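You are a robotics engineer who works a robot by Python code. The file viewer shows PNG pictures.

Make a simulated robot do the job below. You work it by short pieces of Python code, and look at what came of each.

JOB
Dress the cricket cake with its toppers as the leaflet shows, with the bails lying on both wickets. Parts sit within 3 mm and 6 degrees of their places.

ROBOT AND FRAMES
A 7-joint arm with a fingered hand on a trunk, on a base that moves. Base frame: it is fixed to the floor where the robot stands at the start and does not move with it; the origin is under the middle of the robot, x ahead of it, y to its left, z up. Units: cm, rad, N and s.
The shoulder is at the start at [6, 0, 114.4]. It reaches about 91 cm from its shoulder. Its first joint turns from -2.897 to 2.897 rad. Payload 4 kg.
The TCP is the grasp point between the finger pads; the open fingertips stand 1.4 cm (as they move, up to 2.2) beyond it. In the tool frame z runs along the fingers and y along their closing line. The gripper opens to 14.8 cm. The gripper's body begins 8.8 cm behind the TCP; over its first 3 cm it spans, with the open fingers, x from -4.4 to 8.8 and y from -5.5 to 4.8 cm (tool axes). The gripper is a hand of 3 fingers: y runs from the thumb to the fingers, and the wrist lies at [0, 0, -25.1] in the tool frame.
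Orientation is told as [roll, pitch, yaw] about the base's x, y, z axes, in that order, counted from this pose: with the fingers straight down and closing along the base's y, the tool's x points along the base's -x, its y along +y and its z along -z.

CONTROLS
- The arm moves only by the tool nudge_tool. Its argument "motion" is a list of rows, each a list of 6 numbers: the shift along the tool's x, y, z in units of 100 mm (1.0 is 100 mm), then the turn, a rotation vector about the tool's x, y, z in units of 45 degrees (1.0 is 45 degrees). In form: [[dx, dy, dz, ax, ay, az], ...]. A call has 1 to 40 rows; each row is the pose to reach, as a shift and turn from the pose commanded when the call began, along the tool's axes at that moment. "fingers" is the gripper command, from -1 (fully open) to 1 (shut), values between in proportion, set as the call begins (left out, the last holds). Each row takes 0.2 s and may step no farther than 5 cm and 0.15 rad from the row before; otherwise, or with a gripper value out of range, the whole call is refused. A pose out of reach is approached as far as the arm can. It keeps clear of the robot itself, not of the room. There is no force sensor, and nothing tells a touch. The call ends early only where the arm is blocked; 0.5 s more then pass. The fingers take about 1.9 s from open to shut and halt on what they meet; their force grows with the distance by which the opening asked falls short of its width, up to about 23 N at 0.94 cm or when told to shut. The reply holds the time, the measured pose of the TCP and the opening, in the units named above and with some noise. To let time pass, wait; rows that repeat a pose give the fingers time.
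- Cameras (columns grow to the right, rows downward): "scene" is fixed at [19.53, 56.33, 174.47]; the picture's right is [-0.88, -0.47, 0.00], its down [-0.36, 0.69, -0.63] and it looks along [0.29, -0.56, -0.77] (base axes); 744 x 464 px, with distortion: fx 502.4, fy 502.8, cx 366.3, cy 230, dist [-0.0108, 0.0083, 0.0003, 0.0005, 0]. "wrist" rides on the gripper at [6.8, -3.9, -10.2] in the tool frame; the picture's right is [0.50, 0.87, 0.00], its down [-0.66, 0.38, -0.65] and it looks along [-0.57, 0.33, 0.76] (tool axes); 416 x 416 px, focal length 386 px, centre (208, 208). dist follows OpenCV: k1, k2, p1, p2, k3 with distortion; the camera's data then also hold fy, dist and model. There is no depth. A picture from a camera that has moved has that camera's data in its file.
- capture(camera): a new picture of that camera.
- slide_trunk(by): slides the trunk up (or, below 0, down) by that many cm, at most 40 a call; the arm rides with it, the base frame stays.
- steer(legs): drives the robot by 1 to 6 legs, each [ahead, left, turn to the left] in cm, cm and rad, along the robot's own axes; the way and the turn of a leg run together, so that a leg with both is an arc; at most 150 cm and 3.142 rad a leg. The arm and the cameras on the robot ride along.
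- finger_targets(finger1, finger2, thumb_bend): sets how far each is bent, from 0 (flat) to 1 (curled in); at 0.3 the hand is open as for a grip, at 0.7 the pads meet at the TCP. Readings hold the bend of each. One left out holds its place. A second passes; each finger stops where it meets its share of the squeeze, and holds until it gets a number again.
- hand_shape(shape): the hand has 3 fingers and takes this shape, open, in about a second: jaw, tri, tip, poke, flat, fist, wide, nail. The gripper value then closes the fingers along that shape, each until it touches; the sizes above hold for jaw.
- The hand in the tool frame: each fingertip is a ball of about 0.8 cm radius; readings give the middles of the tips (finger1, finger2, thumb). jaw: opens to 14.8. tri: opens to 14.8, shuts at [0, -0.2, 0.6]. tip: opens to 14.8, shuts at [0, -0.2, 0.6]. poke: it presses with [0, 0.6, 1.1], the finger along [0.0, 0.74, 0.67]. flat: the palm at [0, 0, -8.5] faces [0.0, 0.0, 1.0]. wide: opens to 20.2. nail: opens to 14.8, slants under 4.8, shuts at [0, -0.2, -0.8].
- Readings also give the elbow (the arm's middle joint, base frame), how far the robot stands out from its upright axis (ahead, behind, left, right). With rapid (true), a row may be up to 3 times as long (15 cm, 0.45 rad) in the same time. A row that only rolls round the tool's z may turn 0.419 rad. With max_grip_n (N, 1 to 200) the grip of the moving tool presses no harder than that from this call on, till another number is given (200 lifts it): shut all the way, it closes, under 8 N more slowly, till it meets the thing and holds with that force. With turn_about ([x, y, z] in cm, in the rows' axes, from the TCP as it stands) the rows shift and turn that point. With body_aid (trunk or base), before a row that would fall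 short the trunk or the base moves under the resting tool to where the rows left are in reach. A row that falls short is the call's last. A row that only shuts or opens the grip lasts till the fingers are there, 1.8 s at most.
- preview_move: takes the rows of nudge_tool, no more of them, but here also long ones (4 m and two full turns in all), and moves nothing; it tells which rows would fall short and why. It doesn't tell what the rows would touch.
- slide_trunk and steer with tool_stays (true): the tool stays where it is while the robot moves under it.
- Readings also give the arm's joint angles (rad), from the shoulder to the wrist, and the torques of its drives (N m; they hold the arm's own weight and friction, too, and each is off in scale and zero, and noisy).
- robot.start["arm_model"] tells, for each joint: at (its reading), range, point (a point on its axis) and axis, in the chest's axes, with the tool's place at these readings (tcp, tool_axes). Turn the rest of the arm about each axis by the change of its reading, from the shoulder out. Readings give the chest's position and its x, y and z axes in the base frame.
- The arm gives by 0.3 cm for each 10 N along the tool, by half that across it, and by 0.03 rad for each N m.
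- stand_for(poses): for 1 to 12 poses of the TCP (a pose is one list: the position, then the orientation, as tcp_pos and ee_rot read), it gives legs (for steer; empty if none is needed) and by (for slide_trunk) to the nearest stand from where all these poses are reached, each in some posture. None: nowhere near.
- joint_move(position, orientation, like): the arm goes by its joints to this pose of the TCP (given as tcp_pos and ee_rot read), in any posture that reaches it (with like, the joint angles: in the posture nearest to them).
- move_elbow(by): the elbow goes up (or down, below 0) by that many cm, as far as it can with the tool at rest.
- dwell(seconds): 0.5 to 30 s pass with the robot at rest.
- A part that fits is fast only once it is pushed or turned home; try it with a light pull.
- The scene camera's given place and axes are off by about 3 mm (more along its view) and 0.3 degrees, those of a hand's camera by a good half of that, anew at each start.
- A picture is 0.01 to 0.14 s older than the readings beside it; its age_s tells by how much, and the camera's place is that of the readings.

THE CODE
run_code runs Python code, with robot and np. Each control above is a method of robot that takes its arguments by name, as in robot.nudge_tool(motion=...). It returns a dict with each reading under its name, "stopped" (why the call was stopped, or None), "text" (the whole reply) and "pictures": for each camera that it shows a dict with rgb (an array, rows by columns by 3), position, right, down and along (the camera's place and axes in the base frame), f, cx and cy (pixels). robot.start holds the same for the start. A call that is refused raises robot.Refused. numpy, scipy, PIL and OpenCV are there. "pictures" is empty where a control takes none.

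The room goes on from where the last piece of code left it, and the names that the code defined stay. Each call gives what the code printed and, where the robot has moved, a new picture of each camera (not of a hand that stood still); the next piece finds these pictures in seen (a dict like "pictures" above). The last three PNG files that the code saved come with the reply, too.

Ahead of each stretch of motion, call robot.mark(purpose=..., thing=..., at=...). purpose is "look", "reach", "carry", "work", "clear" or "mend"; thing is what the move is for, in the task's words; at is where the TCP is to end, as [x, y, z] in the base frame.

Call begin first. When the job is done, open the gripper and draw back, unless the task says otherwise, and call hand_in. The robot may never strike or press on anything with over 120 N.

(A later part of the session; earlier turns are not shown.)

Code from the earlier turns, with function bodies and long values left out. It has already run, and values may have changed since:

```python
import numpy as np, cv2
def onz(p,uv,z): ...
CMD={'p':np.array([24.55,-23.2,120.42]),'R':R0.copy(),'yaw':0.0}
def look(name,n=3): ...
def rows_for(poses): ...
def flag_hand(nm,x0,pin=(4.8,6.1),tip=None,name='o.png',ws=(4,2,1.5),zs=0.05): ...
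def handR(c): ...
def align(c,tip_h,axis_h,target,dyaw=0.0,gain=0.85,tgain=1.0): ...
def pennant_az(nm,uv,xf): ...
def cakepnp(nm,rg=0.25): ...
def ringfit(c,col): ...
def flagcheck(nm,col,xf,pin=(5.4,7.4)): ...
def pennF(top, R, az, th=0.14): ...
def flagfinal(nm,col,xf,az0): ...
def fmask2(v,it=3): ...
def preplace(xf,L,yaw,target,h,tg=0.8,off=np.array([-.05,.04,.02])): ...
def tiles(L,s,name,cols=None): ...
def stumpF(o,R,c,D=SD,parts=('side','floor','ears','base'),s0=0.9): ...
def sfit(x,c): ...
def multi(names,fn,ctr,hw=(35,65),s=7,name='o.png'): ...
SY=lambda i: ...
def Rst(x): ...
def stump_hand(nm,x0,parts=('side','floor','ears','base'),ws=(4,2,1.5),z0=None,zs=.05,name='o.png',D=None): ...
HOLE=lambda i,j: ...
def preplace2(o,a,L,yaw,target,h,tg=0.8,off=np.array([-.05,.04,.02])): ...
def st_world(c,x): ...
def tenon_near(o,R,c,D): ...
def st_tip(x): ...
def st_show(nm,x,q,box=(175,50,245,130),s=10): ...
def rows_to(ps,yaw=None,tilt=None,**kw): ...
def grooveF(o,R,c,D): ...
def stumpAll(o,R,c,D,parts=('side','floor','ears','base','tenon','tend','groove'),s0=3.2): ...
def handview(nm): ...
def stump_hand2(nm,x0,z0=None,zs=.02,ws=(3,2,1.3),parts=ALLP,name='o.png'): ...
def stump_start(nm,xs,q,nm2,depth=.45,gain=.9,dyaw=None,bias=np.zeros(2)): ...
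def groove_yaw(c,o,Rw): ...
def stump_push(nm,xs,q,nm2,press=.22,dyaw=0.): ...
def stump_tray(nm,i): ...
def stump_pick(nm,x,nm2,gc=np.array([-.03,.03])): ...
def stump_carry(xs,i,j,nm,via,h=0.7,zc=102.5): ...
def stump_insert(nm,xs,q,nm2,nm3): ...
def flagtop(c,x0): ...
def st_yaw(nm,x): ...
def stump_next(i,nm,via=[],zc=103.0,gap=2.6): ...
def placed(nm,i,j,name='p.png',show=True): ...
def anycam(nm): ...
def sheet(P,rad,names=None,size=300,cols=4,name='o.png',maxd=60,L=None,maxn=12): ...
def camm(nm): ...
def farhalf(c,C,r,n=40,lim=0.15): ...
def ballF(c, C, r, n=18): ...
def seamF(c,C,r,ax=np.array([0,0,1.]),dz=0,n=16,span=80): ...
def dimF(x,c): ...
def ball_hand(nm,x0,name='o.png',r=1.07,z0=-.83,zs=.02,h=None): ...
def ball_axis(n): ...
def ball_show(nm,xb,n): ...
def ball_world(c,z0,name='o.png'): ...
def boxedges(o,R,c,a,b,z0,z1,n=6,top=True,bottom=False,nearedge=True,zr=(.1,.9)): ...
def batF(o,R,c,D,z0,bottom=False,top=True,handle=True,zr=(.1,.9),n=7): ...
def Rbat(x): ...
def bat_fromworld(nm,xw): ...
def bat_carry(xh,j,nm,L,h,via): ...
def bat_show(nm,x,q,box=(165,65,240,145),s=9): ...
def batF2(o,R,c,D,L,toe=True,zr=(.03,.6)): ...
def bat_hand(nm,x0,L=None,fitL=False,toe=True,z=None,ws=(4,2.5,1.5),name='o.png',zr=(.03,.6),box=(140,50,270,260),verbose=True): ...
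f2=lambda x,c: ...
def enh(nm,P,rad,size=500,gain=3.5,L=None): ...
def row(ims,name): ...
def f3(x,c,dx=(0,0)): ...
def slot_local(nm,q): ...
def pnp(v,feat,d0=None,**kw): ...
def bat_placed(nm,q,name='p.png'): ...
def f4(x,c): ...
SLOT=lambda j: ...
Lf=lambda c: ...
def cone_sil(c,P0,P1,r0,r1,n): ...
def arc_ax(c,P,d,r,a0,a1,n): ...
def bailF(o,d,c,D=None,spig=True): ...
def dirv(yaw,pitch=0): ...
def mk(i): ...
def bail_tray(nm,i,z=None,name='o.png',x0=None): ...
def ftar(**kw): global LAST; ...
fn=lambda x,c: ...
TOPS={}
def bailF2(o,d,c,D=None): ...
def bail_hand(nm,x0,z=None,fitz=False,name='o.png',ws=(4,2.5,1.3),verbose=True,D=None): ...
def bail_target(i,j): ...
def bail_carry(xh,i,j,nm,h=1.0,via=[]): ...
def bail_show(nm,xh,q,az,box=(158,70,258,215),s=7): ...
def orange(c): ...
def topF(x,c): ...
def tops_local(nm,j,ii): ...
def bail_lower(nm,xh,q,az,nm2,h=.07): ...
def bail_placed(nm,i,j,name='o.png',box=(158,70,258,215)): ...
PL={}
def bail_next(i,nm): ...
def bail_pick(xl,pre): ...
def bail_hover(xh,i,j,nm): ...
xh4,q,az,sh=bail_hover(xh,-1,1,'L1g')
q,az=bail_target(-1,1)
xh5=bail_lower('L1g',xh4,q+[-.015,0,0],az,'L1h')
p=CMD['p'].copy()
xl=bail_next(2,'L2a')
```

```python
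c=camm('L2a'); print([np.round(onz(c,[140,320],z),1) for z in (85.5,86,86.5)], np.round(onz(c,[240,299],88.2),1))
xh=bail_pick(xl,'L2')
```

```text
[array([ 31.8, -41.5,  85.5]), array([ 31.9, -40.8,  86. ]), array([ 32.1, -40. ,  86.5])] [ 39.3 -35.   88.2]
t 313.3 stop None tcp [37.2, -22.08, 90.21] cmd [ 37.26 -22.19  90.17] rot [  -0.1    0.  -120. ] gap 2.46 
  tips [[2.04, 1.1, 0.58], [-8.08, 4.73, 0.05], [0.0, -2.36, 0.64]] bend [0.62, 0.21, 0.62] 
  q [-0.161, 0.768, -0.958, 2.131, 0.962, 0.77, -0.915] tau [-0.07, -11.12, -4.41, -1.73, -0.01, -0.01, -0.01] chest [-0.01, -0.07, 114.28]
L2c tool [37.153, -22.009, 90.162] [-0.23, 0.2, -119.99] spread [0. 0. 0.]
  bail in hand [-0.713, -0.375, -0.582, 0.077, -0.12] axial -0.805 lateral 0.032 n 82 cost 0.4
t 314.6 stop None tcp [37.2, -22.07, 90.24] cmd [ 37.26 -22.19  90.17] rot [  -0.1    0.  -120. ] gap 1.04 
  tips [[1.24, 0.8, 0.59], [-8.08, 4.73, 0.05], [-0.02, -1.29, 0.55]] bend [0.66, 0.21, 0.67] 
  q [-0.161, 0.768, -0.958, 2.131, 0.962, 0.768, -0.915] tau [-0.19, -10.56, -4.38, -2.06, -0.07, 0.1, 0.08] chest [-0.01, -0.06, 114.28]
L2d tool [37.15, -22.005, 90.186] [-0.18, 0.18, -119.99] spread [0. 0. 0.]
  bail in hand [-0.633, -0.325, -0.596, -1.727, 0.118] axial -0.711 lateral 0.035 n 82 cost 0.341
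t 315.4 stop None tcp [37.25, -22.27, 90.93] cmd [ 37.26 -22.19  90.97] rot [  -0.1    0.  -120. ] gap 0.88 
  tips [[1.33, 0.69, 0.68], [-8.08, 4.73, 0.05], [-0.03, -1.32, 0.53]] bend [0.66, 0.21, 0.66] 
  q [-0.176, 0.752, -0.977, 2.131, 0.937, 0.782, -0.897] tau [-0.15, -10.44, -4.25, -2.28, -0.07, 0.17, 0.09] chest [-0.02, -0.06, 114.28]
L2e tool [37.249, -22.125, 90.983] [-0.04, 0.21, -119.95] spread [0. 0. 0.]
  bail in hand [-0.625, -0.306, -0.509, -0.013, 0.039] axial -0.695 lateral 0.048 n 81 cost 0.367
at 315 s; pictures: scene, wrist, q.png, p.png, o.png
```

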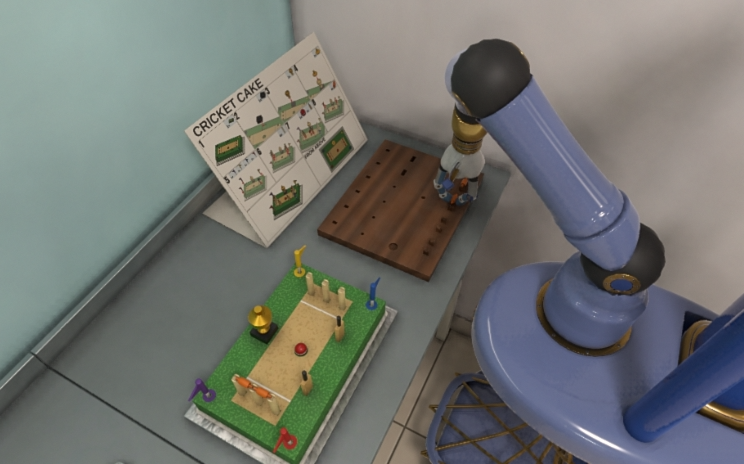

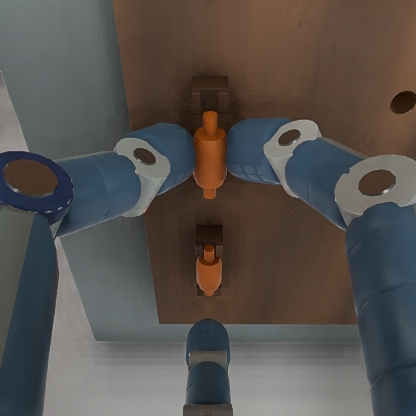

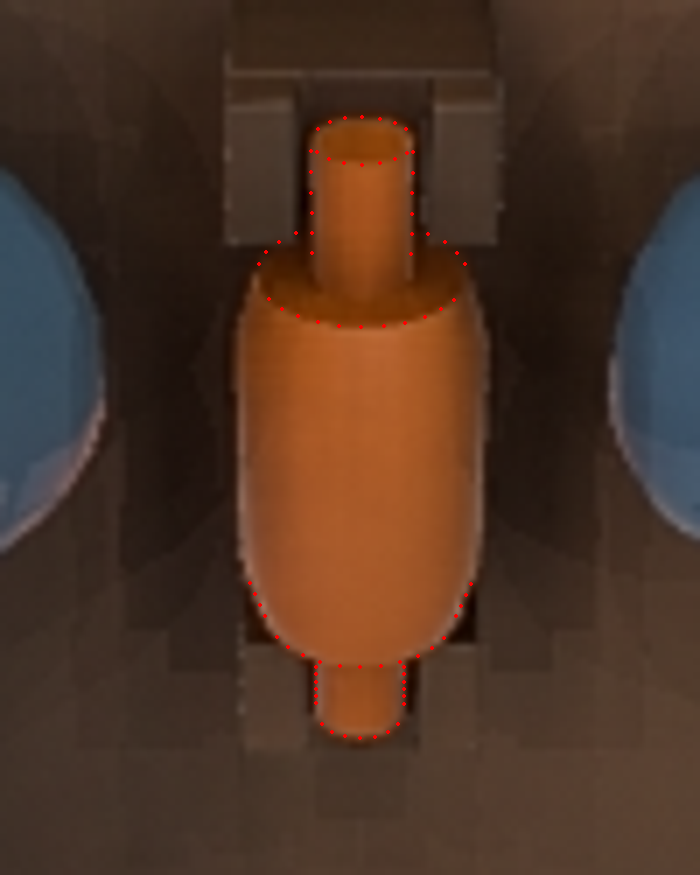

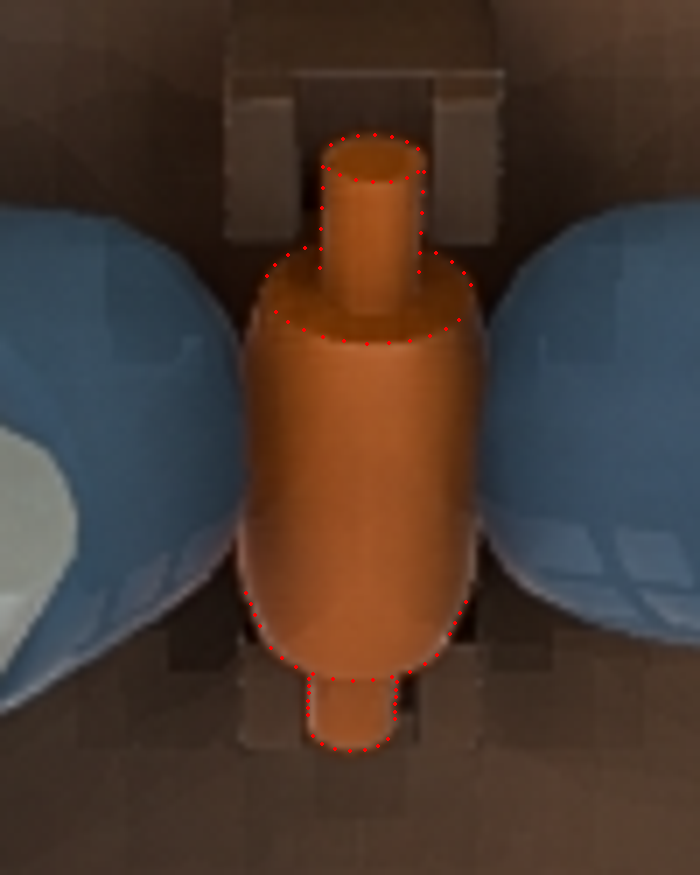

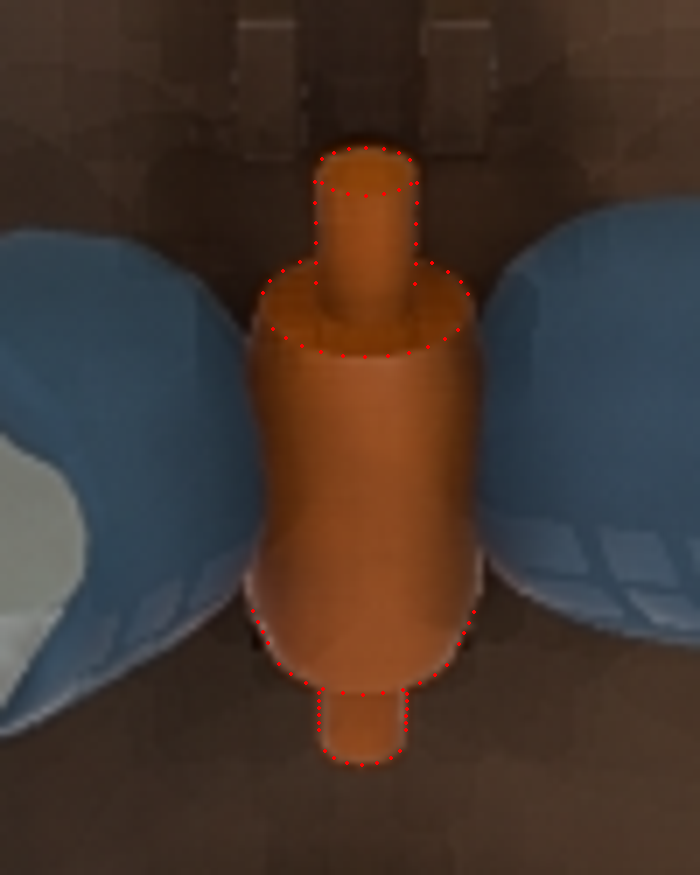

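```python
xh=bail_hand('L2e',xh,z=-.55)
xh4,q,az,sh=bail_hover(xh,1,-1,'L2g')
```

```text
bail in hand [-0.602, -0.292, -0.55, -0.004, 0.38] axial -0.667 lateral 0.048 n 81 cost 0.396
t 320.5 stop None tcp [51.09, 15.53, 99.45] cmd [51.17 15.57 99.45] rot [  0.2   0.2 -30. ] gap 0.87 
  tips [[1.33, 0.69, 0.68], [-8.08, 4.73, 0.05], [-0.03, -1.32, 0.53]] bend [0.66, 0.21, 0.66] 
  q [-0.902, 0.661, -0.794, 1.714, 0.553, 1.002, -1.145] tau [-0.11, -12.58, -3.71, -3.27, -0.04, 0.05, 0.07] chest [-0.02, -0.05, 114.31]
L2g tool [50.99, 15.645, 99.362] [0.12, 0.13, -29.82] spread [0. 0. 0.]
  pnp [0.101, -0.051, 0.126, 0.016, -0.014, -0.009] n 66 med 0.11 inl 0.89
  tool [51.09 15.59 99.49] minus cmd [-0.08  0.03  0.04]
  bail in hand [-0.554, -0.267, -0.626, 0.798, 0.436] axial -0.614 lateral 0.046 n 82 cost 0.479
  bail in hand [-0.576, -0.28, -0.588, 0.832, 0.139] axial -0.639 lateral 0.046 n 83 cost 0.53
  stump 0 shift [ 0.05  0.02 -0.52] n 39
  stump 1 shift [-0.04  0.    0.07] n 10
  shift [0.02 0.01]
  bail - place [-0.   -0.04  0.96] yaw 0.66 pitch 0.1
at 321 s; pictures: scene, wrist, o.png, q.png, p.png
```

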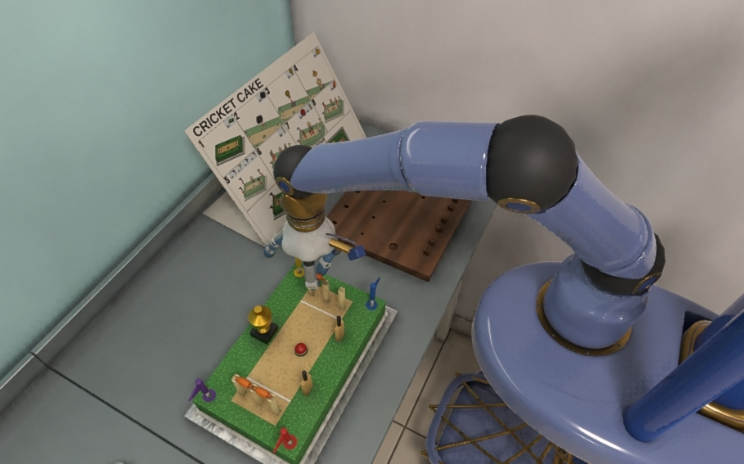

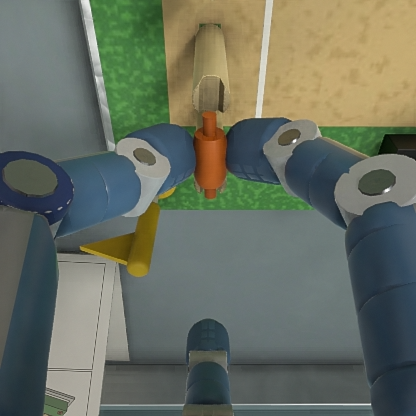

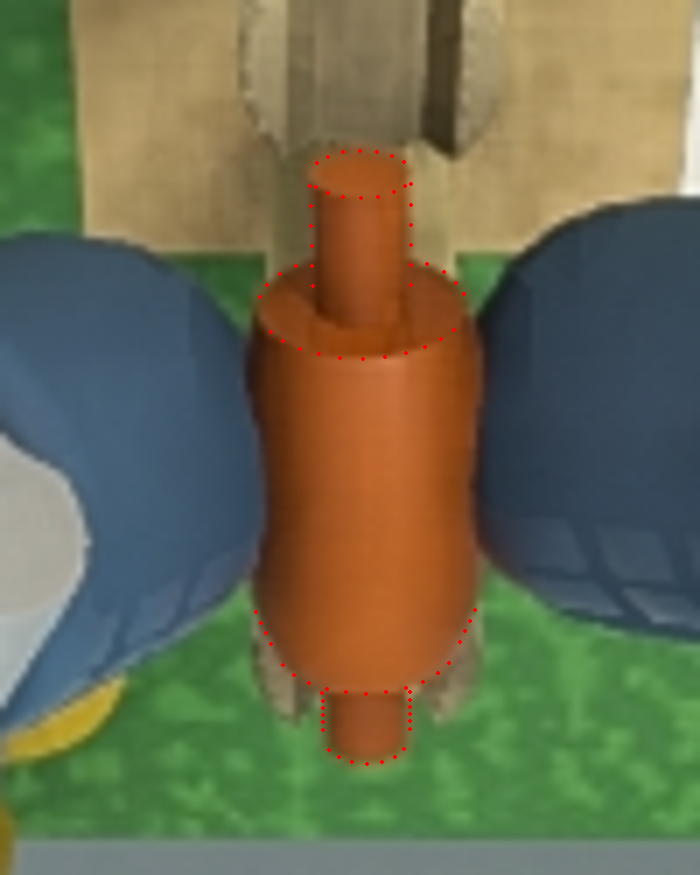

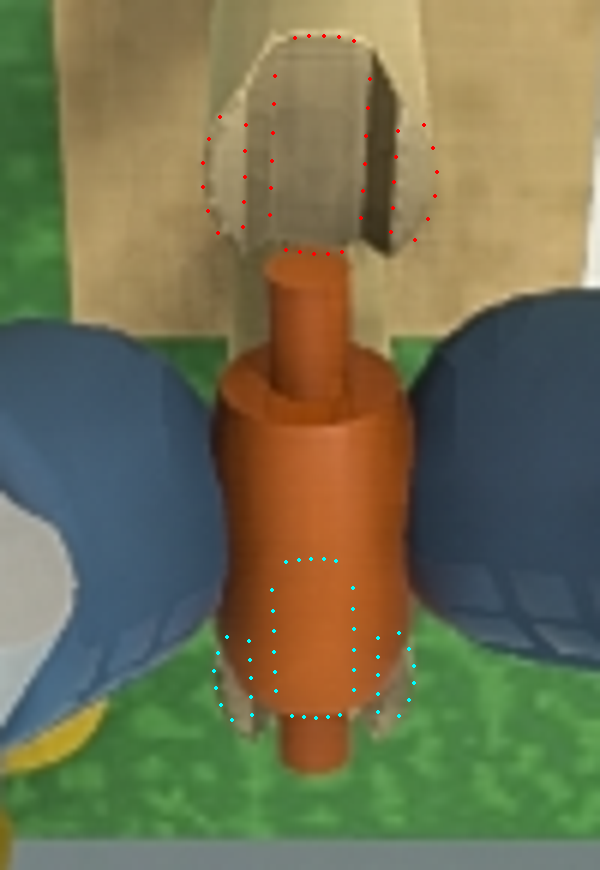

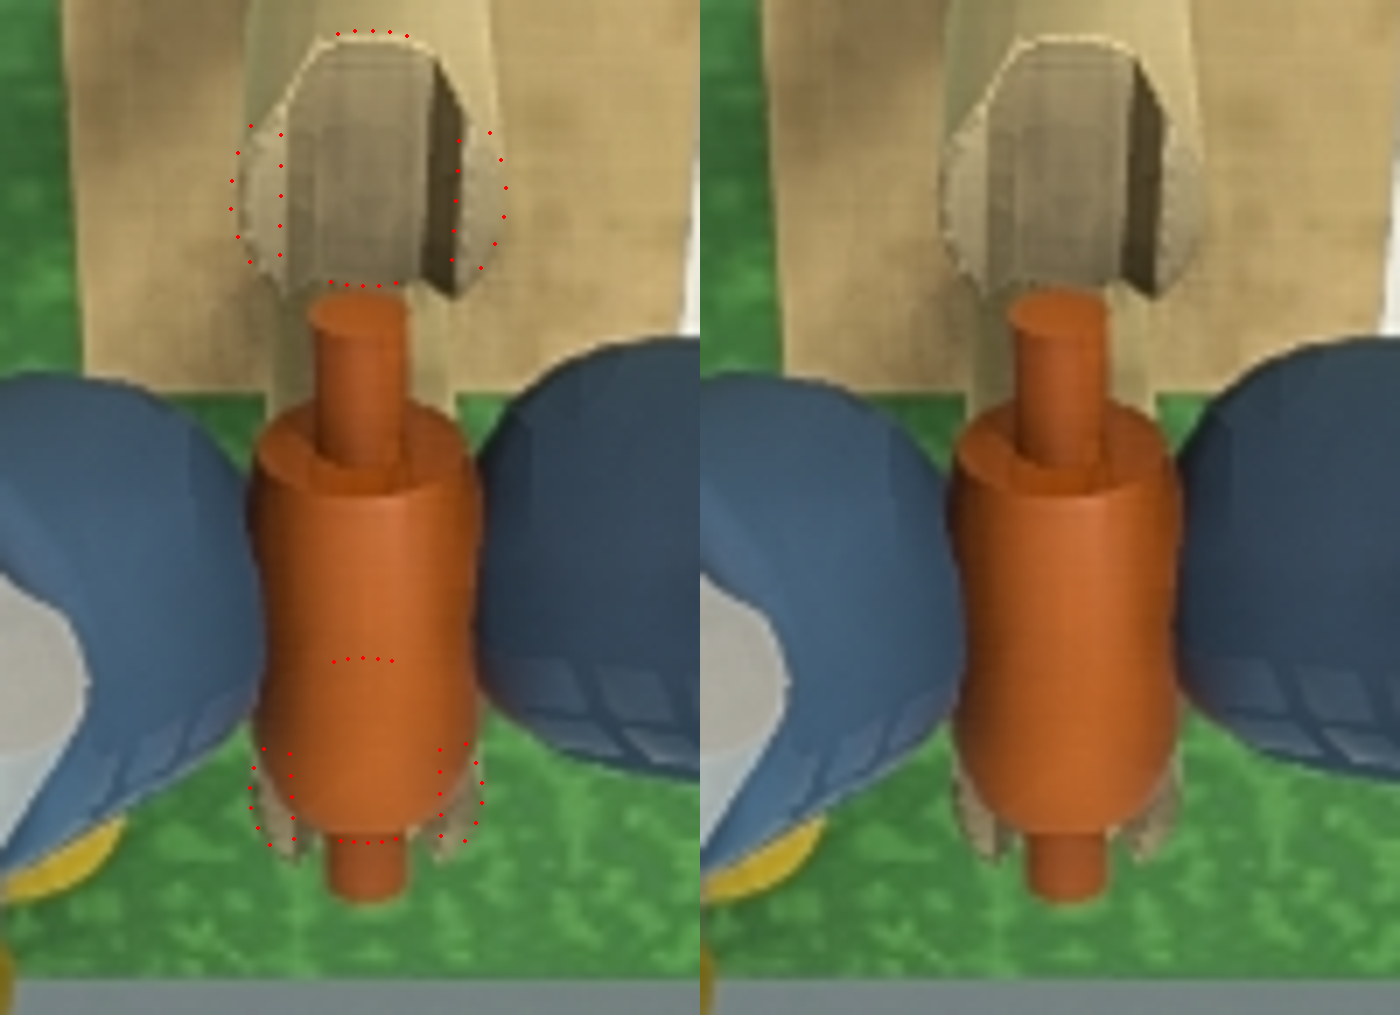

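```python
def bail_finish(nm,xh,q,az,sh,i,j,pre):
    x=bail_lower(nm,xh,q+np.r_[sh,0],az,pre+'h'); o,d,e=bail_show(pre+'h',x,q+np.r_[sh,0],az); err=o-q-np.r_[sh,0]
    ok=abs(err[0])<.16 and abs(err[1])<.13 and err[2]<.16 and abs(d[2])<.04 and abs(e)<3.5; print('  down:',ok)
    if not ok: return x
    p=CMD['p'].copy(); robot.mark(purpose='clear',thing='bail',at=[float(p[0]),float(p[1]),103.4])
    ftar(finger1=.62,thumb_bend=.62); look(pre+'i'); PL[i,j]=bail_placed(pre+'i',i,j,name='q.png',box=(158,70,258,280 if i<0 else 215)); return x
xh5=bail_finish('L2g',xh4,q,az,np.array([.01,.015]),1,-1,'L2')
```

```text
bail - place [ 0.01 -0.04  0.96] yaw 0.66 pitch 0.1
t 321.5 stop None tcp [51.28, 15.61, 98.44] cmd [51.16 15.6  98.56] rot [  0.2   0.2 -30. ] gap 0.87 
  tips [[1.33, 0.69, 0.68], [-8.08, 4.73, 0.05], [-0.03, -1.32, 0.53]] bend [0.66, 0.21, 0.66] 
  q [-0.911, 0.686, -0.808, 1.721, 0.585, 0.991, -1.166] tau [-0.14, -12.34, -3.62, -3.43, -0.03, 0.05, -0.01] chest [-0.01, -0.04, 114.3]
L2h tool [50.929, 15.791, 98.534] [0.22, 0.26, -29.83] spread [0. 0. 0.]
  pnp [0.182, -0.156, 0.059, 0.007, -0.004, 0.009] n 68 med 0.08 inl 0.87
  tool [51.11 15.63 98.59] minus cmd [-0.05  0.03  0.03]
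  bail in hand [-0.565, -0.271, -0.605, 1.132, 0.584] axial -0.625 lateral 0.048 n 82 cost 0.632
  bail - place [0.04 0.01 0.05] yaw 0.96 pitch 0.48
  down: True
t 322.8 stop None tcp [51.28, 15.62, 98.47] cmd [51.16 15.6  98.56] rot [  0.2   0.2 -30. ] gap 2.24 
  tips [[1.81, 1.1, 0.67], [-8.08, 4.73, 0.05], [-0.04, -2.18, 0.58]] bend [0.63, 0.21, 0.62] 
  q [-0.911, 0.686, -0.808, 1.721, 0.585, 0.991, -1.166] tau [-0.01, -12.38, -3.69, -3.53, 0.01, 0.1, 0.04] chest [-0.01, -0.04, 114.3]
L2i tool [50.925, 15.804, 98.559] [0.25, 0.24, -29.82] spread [0. 0. 0.]
  pnp [0.124, -0.134, 0.142, 0.038, -0.052, 0.041] n 81 med 0.14 inl 0.89
  tool [51.05 15.67 98.7 ] minus cmd [-0.11  0.07  0.14]
  fit [50.339, 15.749, 97.969, -0.59, 0.37] n 97 med|r| 0.25 inl 0.91
  bail - place [-0.09  0.09  0.03] yaw -0.7 pitch 0.4
at 323 s; pictures: scene, wrist, o.png, p.png, q.png
```

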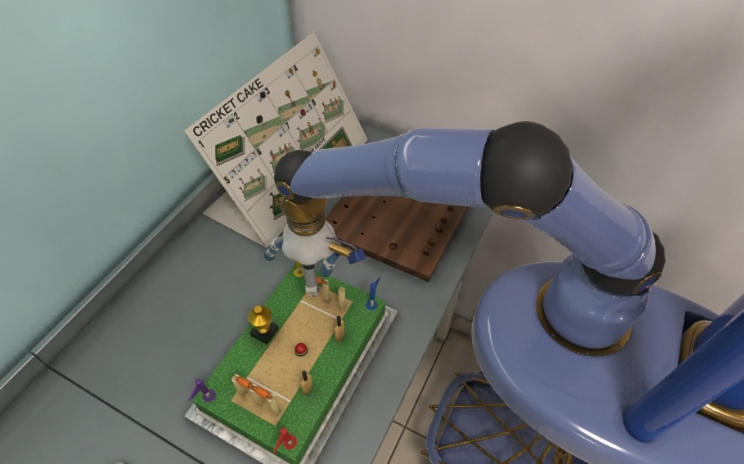

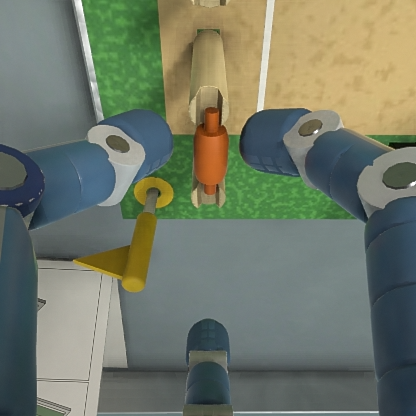

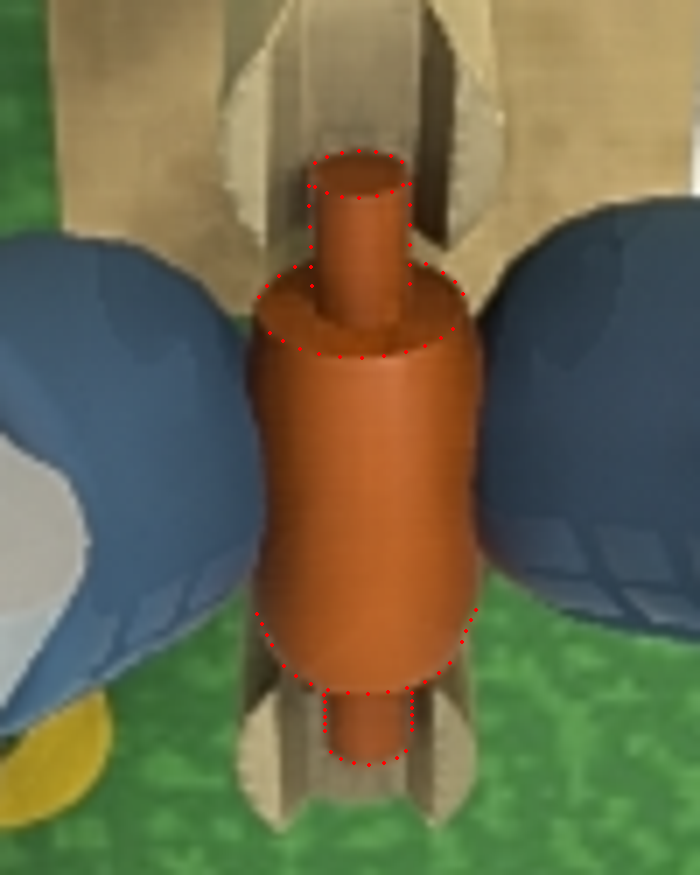

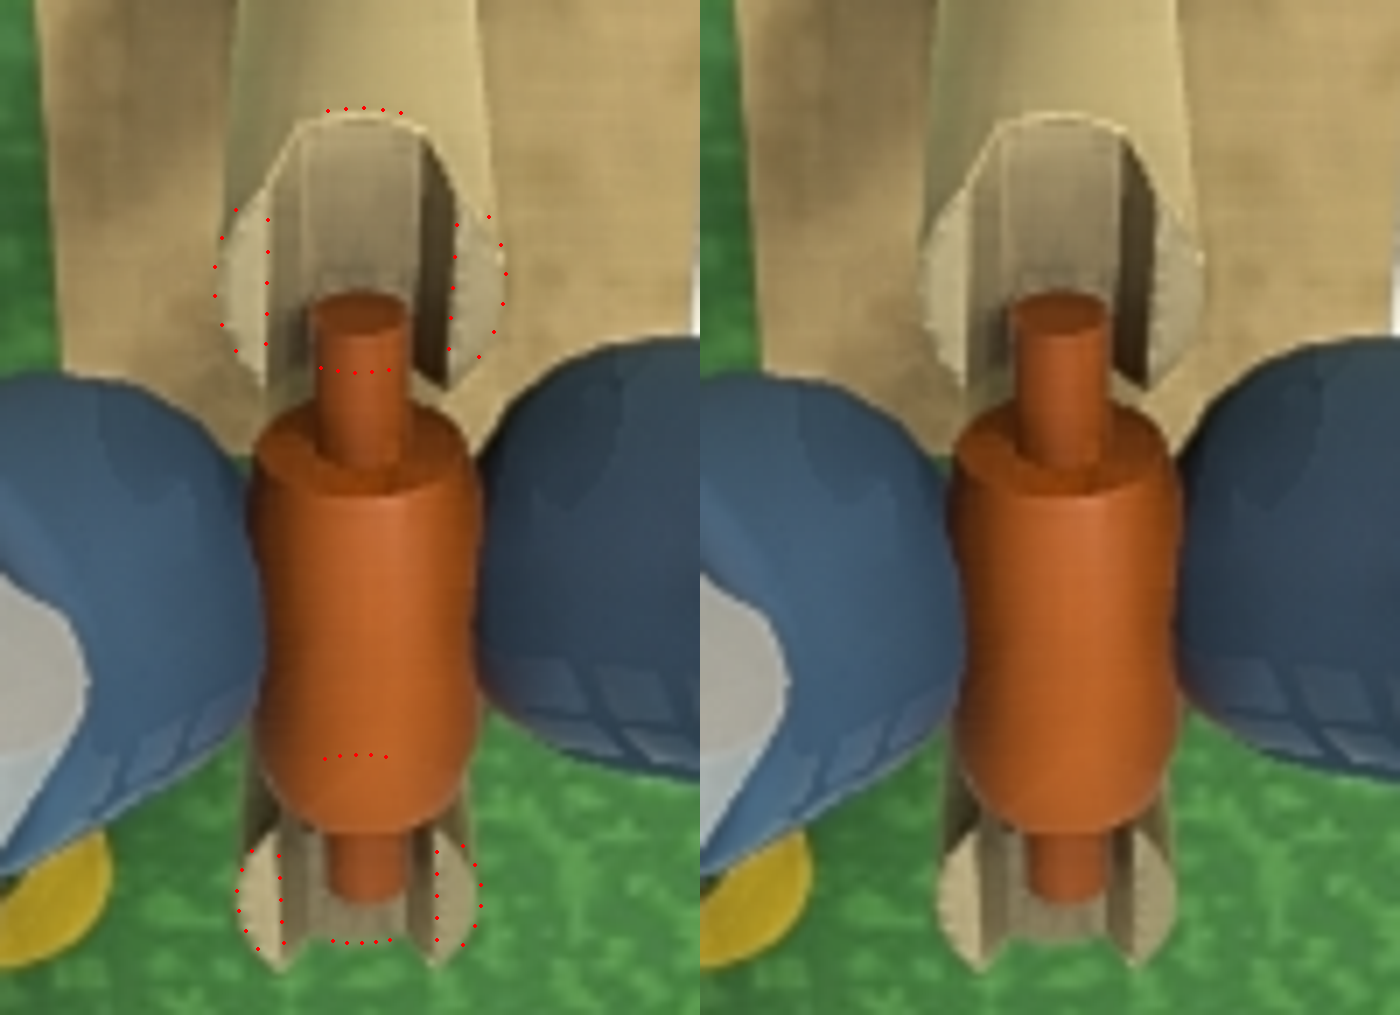

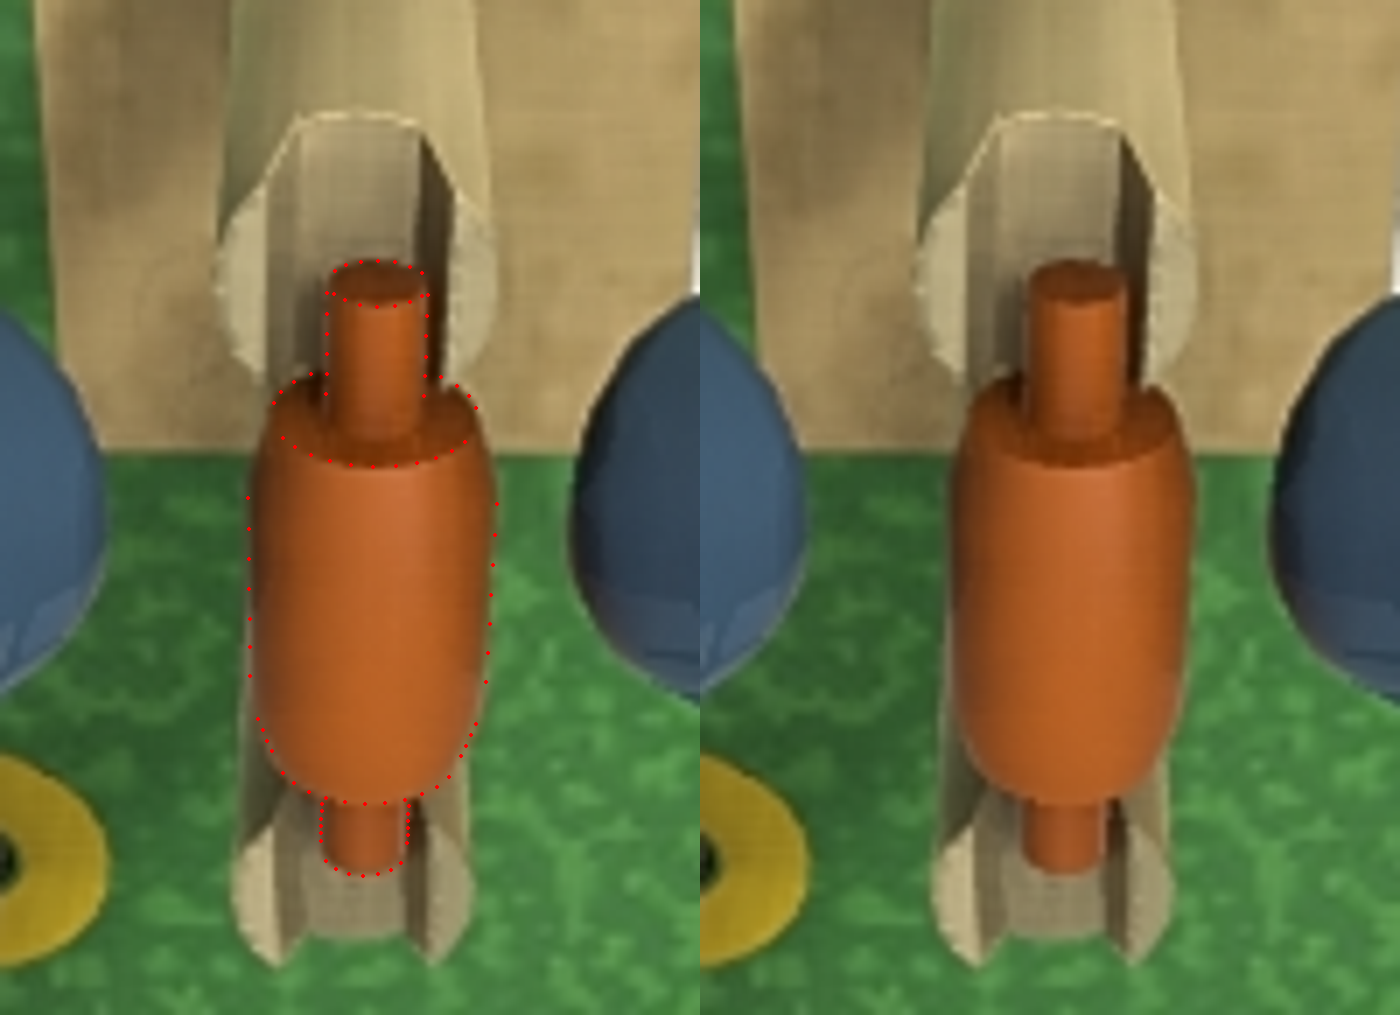

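```python
import inspect
xl=bail_next(3,'L3a'); print(xl)
```

```text
t 327.9 stop None tcp [37.21, -29.1, 93.04] cmd [ 37.29 -29.05  93.  ] rot [  -0.1    0.2 -119.9] gap 2.43 
  tips [[2.01, 1.24, 0.62], [-8.08, 4.73, 0.05], [-0.04, -2.18, 0.58]] bend [0.62, 0.21, 0.62] 
  q [-0.014, 0.808, -1.011, 1.957, 0.892, 0.913, -0.949] tau [-0.56, -11.78, -5.35, -2.26, -0.03, 0.03, 0.01] chest [-0.03, -0.01, 114.24]
L3a tool [37.262, -29.063, 92.964] [-0.12, 0.24, -119.93] spread [0. 0. 0.]
  fit [37.255, -28.369, -0.062] n 72 med|r| 0.14 inl 0.99
[ 37.25 -28.37  -0.06]
at 328 s; pictures: scene, wrist, o.png
```

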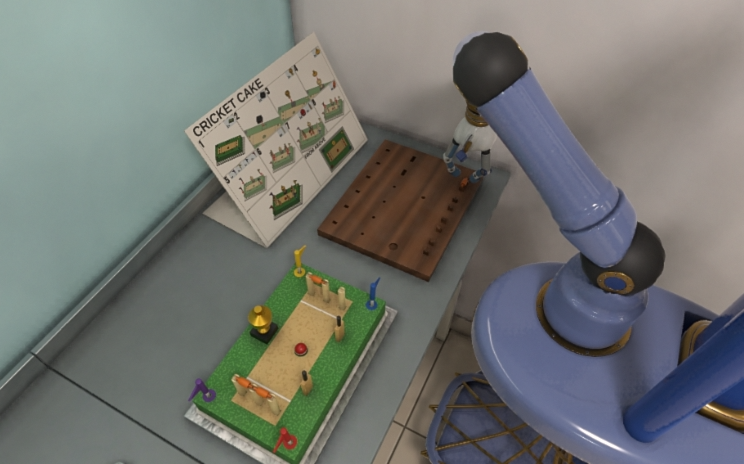

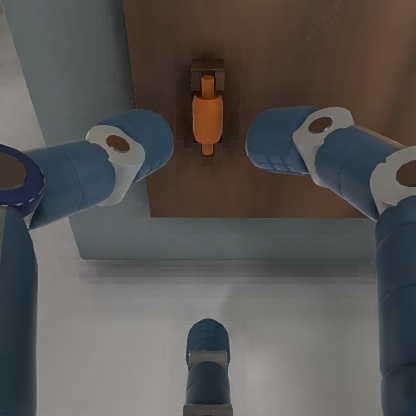

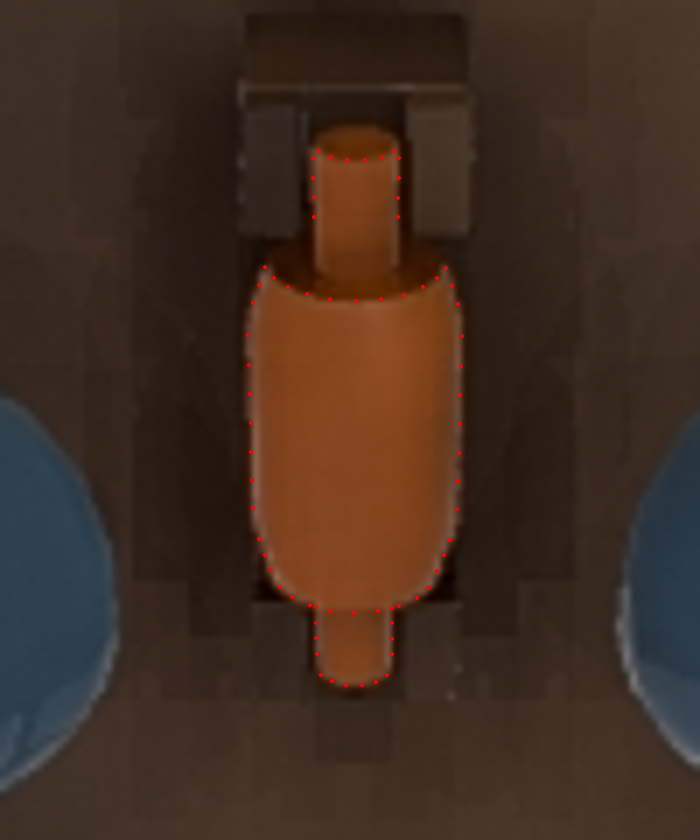

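```python
xh=bail_pick(xl,'L3'); print(xh)
```

```text
t 328.9 stop None tcp [37.15, -29.19, 90.06] cmd [ 37.25 -29.12  90.17] rot [  -0.2    0.2 -119.9] gap 2.43 
  tips [[2.01, 1.24, 0.62], [-8.08, 4.73, 0.05], [-0.04, -2.18, 0.58]] bend [0.62, 0.21, 0.62] 
  q [0.028, 0.85, -0.948, 1.963, 0.944, 0.857, -0.986] tau [-0.17, -12.26, -4.77, -2.08, 0.06, 0.06, -0.01] chest [-0.02, -0.02, 114.24]
L3c tool [37.211, -29.027, 90.202] [-0.19, 0.3, -119.97] spread [0. 0. 0.]
  bail in hand [-0.638, -0.306, -0.638, -0.05, 0.472] axial -0.705 lateral 0.054 n 83 cost 0.451
t 330.2 stop None tcp [37.15, -29.18, 90.1] cmd [ 37.25 -29.12  90.17] rot [  -0.1    0.2 -119.9] gap 1.09 
  tips [[1.39, 0.8, 0.71], [-8.08, 4.73, 0.05], [-0.06, -1.36, 0.56]] bend [0.65, 0.21, 0.66] 
  q [0.028, 0.848, -0.948, 1.963, 0.944, 0.857, -0.986] tau [0.13, -11.88, -4.78, -2.43, 0.08, 0.09, 0.06] chest [-0.03, -0.02, 114.24]
L3d tool [37.21, -29.025, 90.238] [-0.12, 0.29, -119.98] spread [0. 0. 0.]
  bail in hand [-0.648, -0.252, -0.606, 0.119, -0.005] axial -0.687 lateral 0.106 n 83 cost 0.547
t 331.1 stop None tcp [37.29, -29.17, 90.87] cmd [ 37.25 -29.12  90.97] rot [   0.     0.2 -120. ] gap 0.9 
  tips [[1.14, 0.69, 0.64], [-8.08, 4.73, 0.05], [-0.06, -1.36, 0.56]] bend [0.67, 0.21, 0.67] 
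  q [0.019, 0.834, -0.962, 1.962, 0.927, 0.869, -0.972] tau [0.21, -11.27, -4.76, -2.6, -0.11, 0.17, 0.04] chest [-0.02, -0.02, 114.24]
L3e tool [37.126, -29.032, 91.024] [0.05, 0.34, -119.93] spread [0. 0. 0.]
  bail in hand [-0.465, -0.337, -0.551, -6.116, 1.326] axial -0.572 lateral -0.06 n 83 cost 0.469
[-0.47 -0.34 -0.55 -6.12  1.33]
at 331 s; pictures: scene, wrist, q.png, p.png, o.png
```

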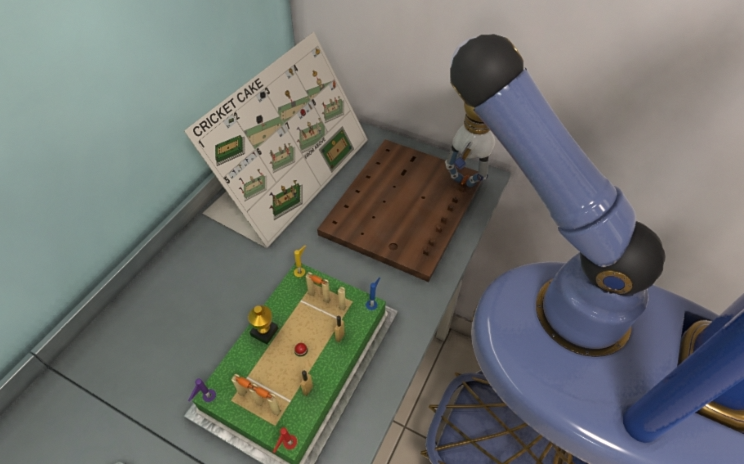

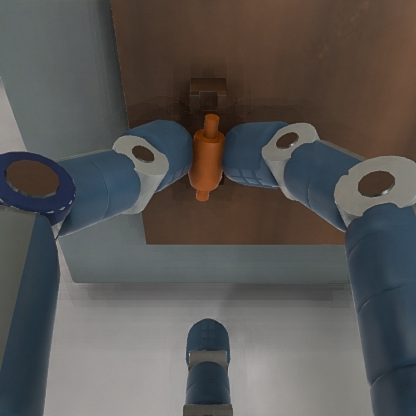

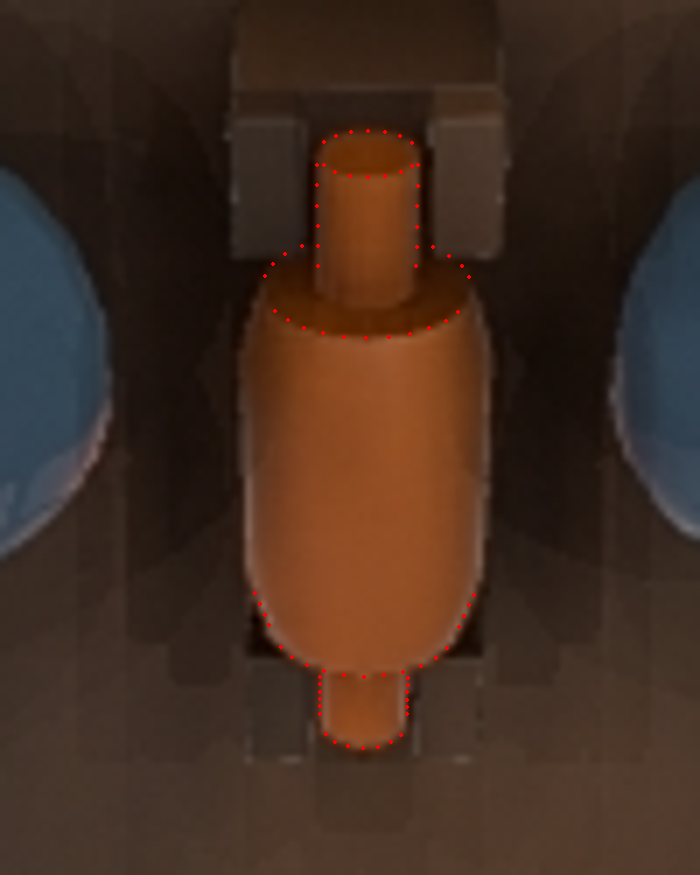

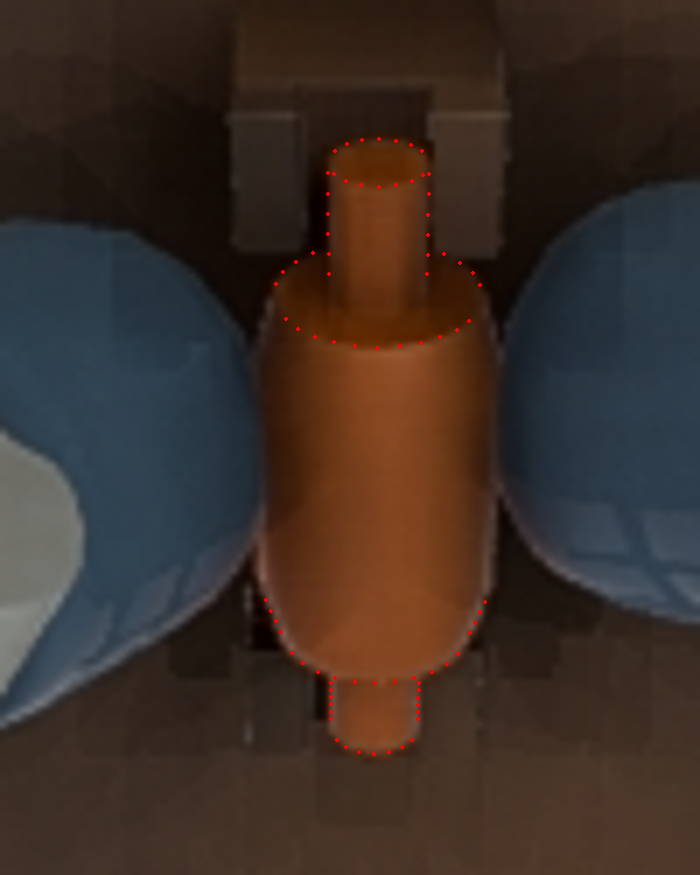

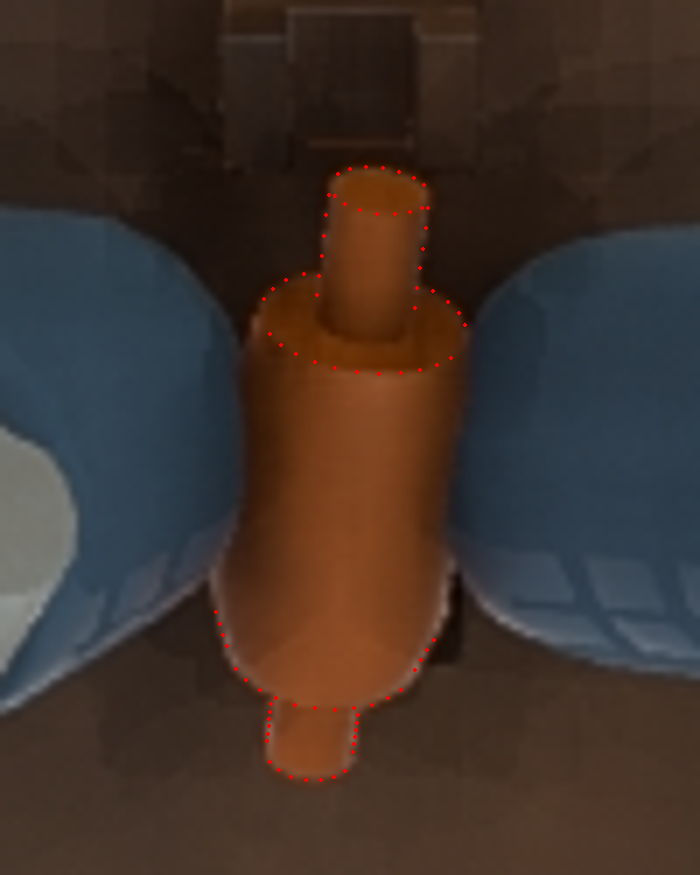

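```python
xh4,q,az,sh=bail_hover(xh,-1,-1,'L3g'); print(xh4,q,az,sh)
```

```text
t 336.1 stop None tcp [47.56, 15.75, 99.31] cmd [47.62 15.73 99.45] rot [  0.2   0.3 -24.4] gap 0.89 
  tips [[1.14, 0.69, 0.64], [-8.08, 4.73, 0.05], [-0.06, -1.36, 0.56]] bend [0.67, 0.21, 0.67] 
  q [-0.979, 0.581, -0.812, 1.847, 0.522, 0.941, -1.213] tau [0.17, -11.63, -3.31, -3.18, -0.02, 0.03, -0.02] chest [-0.01, 0.06, 114.28]
L3g tool [47.585, 15.875, 99.506] [0.15, 0.37, -24.53] spread [0. 0. 0.]
  pnp [-0.055, -0.176, -0.002, 0.157, -0.019, 0.096] n 100 med 0.14 inl 0.93
  tool [47.53 15.7  99.5 ] minus cmd [-0.09 -0.03  0.05]
  bail in hand [-0.412, -0.289, -0.627, -4.251, 1.924] axial -0.502 lateral -0.044 n 82 cost 0.378
  bail in hand [-0.435, -0.302, -0.589, -4.236, 1.604] axial -0.527 lateral -0.044 n 82 cost 0.398
  stump 0 shift [ 0.07 -0.04  0.16] n 11
  stump -1 shift [ 0.02 -0.01 -0.2 ] n 38
  shift [ 0.04 -0.02]
  bail - place [-0.02 -0.03  0.97] yaw 1.74 pitch 1.36
[-0.43 -0.3  -0.59 -4.24  1.6 ] [46.99 15.66 97.94] -0.4238418130307258 [ 0.04 -0.02]
at 336 s; pictures: scene, wrist, o.png, q.png, p.png
```

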